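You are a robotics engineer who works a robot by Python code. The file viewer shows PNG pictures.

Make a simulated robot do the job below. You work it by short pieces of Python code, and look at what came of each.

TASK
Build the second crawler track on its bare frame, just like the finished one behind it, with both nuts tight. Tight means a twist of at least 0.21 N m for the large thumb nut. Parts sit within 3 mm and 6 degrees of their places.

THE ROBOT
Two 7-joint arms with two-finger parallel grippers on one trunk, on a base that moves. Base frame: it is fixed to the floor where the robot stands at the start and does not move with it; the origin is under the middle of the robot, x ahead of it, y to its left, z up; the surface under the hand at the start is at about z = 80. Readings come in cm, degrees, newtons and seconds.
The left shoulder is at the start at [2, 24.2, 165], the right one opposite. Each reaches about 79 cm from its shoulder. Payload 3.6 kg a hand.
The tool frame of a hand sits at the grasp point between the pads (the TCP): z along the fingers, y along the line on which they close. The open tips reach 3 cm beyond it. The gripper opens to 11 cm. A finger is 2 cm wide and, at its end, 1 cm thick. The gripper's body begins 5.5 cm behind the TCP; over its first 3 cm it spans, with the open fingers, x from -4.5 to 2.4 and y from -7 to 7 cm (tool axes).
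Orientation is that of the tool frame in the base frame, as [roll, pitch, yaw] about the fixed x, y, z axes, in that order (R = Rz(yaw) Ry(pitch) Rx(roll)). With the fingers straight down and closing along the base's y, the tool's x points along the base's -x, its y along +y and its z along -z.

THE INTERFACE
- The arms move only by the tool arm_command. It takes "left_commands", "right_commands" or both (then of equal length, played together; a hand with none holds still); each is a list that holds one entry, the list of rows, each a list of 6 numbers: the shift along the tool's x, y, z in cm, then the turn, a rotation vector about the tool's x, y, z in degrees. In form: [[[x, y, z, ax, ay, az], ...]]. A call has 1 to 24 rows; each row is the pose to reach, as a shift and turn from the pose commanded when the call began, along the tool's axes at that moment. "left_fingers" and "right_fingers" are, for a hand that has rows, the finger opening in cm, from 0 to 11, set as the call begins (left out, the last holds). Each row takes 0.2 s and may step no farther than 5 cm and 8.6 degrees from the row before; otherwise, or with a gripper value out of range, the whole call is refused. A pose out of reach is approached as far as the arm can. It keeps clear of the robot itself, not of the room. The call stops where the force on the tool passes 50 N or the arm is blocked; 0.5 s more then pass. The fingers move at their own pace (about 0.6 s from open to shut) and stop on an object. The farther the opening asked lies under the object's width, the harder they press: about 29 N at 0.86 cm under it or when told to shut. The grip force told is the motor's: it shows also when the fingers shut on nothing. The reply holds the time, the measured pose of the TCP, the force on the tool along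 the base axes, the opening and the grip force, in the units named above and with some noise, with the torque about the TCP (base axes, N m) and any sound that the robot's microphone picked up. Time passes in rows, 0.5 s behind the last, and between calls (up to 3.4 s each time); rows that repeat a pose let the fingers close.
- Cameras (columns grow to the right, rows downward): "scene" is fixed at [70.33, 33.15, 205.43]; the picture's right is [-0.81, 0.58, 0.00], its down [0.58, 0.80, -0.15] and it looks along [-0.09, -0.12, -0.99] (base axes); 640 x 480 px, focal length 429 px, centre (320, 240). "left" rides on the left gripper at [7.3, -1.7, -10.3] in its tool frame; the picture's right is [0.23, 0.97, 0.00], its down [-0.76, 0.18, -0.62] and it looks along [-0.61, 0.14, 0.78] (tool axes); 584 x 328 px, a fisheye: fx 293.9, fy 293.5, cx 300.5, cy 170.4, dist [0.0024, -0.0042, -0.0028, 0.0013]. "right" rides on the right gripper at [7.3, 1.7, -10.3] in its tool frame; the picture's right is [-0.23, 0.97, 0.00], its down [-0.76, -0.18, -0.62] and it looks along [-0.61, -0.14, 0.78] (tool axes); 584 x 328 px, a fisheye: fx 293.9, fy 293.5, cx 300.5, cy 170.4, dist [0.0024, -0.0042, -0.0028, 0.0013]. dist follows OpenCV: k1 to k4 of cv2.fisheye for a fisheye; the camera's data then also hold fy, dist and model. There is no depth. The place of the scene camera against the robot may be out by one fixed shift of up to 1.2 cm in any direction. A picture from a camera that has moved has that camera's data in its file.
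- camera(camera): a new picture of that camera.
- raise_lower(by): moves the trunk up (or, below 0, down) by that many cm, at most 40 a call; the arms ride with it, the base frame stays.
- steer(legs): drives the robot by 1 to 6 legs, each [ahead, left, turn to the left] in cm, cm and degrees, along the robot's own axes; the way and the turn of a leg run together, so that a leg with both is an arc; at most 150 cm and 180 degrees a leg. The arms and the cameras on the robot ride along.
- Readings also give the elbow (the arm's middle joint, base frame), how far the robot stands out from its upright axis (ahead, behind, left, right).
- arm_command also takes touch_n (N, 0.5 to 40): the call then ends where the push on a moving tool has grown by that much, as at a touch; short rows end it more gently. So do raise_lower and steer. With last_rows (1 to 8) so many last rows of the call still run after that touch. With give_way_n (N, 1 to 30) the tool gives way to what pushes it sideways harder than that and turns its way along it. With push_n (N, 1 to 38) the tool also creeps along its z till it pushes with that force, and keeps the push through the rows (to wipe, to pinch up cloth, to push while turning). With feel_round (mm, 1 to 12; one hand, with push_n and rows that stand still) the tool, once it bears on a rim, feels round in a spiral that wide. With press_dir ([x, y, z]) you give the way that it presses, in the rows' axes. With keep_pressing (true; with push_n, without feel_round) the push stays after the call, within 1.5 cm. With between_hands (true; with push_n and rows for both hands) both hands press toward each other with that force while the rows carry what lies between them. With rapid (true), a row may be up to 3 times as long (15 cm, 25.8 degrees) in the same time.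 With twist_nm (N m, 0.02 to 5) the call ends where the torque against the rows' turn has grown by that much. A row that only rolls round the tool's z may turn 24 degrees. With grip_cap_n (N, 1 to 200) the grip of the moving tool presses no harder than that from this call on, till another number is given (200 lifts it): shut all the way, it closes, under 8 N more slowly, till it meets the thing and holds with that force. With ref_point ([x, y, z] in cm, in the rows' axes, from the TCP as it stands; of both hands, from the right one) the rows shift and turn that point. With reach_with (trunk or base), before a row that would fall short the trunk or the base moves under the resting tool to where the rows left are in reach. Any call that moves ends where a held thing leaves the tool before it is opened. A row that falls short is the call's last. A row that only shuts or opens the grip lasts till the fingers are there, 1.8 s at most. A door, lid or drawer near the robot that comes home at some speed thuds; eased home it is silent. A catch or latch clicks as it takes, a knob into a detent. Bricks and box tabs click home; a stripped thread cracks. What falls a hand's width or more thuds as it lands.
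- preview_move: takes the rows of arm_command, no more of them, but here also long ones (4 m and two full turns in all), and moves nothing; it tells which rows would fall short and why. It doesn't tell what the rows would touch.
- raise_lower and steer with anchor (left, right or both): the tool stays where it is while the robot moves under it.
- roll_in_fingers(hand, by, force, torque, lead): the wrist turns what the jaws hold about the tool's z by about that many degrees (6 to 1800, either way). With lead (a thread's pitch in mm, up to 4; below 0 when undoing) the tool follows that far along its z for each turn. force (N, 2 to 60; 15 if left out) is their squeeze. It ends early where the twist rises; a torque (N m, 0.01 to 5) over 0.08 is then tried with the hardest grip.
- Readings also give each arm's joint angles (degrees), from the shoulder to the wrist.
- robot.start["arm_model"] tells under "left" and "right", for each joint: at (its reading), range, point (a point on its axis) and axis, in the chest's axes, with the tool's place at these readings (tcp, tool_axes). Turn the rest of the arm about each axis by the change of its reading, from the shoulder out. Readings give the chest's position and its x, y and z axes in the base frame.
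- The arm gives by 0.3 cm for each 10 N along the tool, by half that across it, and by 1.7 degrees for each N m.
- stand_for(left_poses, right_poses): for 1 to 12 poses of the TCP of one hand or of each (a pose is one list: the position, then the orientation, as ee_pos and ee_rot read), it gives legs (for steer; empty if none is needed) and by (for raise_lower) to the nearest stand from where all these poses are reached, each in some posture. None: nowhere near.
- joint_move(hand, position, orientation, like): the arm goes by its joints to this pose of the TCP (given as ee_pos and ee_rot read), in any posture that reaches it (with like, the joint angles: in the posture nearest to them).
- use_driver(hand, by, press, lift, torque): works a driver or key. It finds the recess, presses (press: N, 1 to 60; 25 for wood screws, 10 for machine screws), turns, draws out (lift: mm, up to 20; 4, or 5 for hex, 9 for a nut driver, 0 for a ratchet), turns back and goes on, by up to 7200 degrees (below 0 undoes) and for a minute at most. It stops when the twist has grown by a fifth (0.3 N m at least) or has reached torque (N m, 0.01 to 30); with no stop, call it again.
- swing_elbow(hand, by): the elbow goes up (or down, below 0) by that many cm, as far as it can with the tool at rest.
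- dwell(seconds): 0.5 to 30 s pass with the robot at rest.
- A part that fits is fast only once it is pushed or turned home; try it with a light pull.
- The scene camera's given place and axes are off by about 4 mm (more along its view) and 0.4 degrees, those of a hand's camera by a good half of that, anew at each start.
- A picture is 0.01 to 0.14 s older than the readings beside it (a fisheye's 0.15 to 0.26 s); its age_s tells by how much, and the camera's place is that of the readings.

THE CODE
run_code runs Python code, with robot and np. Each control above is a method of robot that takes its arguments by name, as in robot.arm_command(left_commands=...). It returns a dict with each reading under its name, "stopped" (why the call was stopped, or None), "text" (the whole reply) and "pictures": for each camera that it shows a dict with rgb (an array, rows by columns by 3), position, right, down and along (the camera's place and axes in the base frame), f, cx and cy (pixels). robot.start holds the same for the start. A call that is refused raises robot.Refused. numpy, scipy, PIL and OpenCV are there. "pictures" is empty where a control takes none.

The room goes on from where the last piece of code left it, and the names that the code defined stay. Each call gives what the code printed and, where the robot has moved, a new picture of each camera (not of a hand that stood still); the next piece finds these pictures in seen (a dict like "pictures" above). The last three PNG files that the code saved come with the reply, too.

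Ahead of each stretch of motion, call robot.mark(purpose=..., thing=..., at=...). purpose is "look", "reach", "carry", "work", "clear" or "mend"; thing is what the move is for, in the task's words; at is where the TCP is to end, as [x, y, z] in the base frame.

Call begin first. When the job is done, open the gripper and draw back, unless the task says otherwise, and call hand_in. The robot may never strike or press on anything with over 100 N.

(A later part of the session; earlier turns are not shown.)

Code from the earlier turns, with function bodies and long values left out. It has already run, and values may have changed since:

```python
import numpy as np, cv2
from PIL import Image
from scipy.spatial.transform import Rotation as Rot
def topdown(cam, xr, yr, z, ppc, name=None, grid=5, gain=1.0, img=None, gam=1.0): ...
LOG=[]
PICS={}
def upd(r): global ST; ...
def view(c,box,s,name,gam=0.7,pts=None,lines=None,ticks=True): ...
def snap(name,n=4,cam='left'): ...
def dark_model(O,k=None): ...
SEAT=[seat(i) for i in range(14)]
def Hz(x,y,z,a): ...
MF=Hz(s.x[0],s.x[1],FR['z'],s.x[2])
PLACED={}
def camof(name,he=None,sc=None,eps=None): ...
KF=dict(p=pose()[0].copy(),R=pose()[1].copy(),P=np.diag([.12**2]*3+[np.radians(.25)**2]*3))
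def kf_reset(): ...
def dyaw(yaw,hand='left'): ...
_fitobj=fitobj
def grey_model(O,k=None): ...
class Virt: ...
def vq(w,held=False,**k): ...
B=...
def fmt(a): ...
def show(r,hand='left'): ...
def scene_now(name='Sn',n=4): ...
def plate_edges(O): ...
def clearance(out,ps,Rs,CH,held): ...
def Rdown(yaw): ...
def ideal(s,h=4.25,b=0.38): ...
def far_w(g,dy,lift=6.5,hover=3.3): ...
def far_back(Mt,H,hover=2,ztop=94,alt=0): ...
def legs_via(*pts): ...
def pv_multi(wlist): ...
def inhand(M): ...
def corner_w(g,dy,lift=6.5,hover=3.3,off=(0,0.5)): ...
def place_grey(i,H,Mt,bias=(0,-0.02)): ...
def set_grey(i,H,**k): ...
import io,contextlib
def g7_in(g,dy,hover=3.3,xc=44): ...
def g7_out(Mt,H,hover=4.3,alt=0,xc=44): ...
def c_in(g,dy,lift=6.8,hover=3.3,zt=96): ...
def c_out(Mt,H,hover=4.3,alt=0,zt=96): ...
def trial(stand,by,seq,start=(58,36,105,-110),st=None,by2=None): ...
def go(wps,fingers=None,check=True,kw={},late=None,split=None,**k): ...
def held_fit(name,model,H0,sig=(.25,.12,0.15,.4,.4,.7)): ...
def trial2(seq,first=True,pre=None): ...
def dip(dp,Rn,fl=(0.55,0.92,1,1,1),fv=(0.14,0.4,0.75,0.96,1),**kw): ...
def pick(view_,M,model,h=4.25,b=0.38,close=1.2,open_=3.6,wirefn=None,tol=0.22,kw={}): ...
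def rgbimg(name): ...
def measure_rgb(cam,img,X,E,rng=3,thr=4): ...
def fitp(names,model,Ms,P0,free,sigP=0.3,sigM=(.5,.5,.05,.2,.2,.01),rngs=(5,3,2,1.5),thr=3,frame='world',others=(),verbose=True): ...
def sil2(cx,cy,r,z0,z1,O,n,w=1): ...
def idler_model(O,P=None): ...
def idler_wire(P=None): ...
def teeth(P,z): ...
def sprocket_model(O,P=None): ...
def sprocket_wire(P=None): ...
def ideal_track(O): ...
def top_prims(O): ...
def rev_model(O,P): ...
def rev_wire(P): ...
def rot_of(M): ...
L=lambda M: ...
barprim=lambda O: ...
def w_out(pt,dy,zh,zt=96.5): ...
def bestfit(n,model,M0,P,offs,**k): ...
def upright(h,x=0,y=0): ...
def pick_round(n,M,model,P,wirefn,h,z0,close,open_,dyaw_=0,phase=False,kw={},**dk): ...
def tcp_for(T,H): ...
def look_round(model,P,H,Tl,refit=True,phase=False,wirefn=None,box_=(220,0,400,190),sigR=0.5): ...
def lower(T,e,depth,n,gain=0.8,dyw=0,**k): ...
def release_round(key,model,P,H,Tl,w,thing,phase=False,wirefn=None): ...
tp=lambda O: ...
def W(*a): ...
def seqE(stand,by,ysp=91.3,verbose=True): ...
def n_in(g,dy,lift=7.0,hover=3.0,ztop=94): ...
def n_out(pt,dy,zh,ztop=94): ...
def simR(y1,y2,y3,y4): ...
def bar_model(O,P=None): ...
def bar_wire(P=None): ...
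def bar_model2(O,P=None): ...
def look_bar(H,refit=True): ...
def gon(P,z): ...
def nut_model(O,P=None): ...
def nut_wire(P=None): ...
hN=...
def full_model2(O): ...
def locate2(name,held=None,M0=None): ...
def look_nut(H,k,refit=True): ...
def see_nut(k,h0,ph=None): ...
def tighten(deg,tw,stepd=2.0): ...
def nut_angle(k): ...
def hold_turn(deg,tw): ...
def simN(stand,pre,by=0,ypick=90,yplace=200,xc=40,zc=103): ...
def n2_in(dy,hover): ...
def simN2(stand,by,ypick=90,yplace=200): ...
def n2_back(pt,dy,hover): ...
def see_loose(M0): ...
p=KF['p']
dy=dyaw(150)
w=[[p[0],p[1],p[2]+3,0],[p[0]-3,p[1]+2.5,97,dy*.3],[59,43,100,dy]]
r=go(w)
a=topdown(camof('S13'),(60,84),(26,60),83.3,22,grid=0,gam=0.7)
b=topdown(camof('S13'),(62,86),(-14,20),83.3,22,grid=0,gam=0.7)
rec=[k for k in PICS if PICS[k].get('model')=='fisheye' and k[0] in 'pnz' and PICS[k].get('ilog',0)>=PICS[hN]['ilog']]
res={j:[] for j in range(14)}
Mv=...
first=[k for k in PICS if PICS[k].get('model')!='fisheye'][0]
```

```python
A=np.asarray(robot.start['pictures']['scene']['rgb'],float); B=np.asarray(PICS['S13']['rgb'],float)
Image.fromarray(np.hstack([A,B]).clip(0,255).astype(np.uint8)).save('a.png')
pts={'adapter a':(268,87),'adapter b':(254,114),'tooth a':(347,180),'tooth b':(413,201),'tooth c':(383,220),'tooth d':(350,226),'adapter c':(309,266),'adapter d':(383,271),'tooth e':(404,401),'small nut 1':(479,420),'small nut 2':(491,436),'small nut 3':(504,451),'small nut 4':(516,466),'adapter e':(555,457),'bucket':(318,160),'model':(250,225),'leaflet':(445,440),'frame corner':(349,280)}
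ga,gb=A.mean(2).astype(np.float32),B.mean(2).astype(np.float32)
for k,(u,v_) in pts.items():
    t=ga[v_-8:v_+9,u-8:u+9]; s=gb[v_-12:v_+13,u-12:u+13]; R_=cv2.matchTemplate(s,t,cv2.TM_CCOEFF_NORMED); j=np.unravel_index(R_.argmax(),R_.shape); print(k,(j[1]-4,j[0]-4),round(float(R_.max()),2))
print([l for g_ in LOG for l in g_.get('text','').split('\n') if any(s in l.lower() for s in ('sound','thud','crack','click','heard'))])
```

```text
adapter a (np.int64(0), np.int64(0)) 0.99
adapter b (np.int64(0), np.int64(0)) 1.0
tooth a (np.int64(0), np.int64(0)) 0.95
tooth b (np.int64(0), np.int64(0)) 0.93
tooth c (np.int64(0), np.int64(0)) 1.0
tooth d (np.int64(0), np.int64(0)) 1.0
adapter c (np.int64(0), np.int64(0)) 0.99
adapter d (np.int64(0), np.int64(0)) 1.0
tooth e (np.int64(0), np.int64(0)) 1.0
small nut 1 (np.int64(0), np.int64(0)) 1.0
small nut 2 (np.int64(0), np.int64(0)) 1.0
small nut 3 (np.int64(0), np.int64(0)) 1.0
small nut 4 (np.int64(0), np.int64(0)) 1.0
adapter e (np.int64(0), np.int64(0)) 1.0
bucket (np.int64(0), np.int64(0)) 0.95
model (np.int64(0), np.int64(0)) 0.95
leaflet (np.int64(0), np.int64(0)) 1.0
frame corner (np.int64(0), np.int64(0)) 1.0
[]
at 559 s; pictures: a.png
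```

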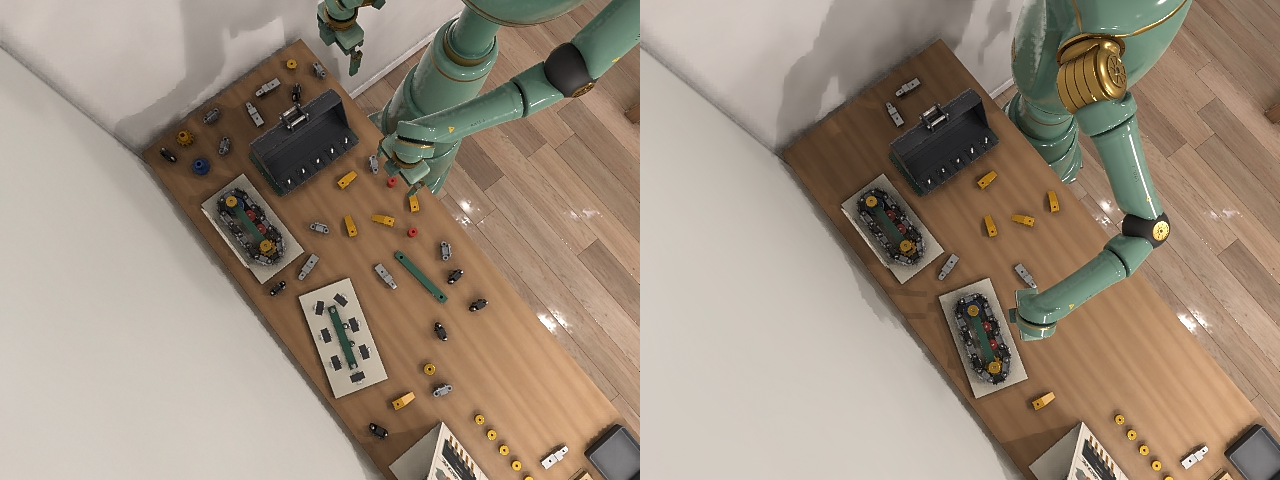

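Request:
hand_in()

```text
Handed in.
```

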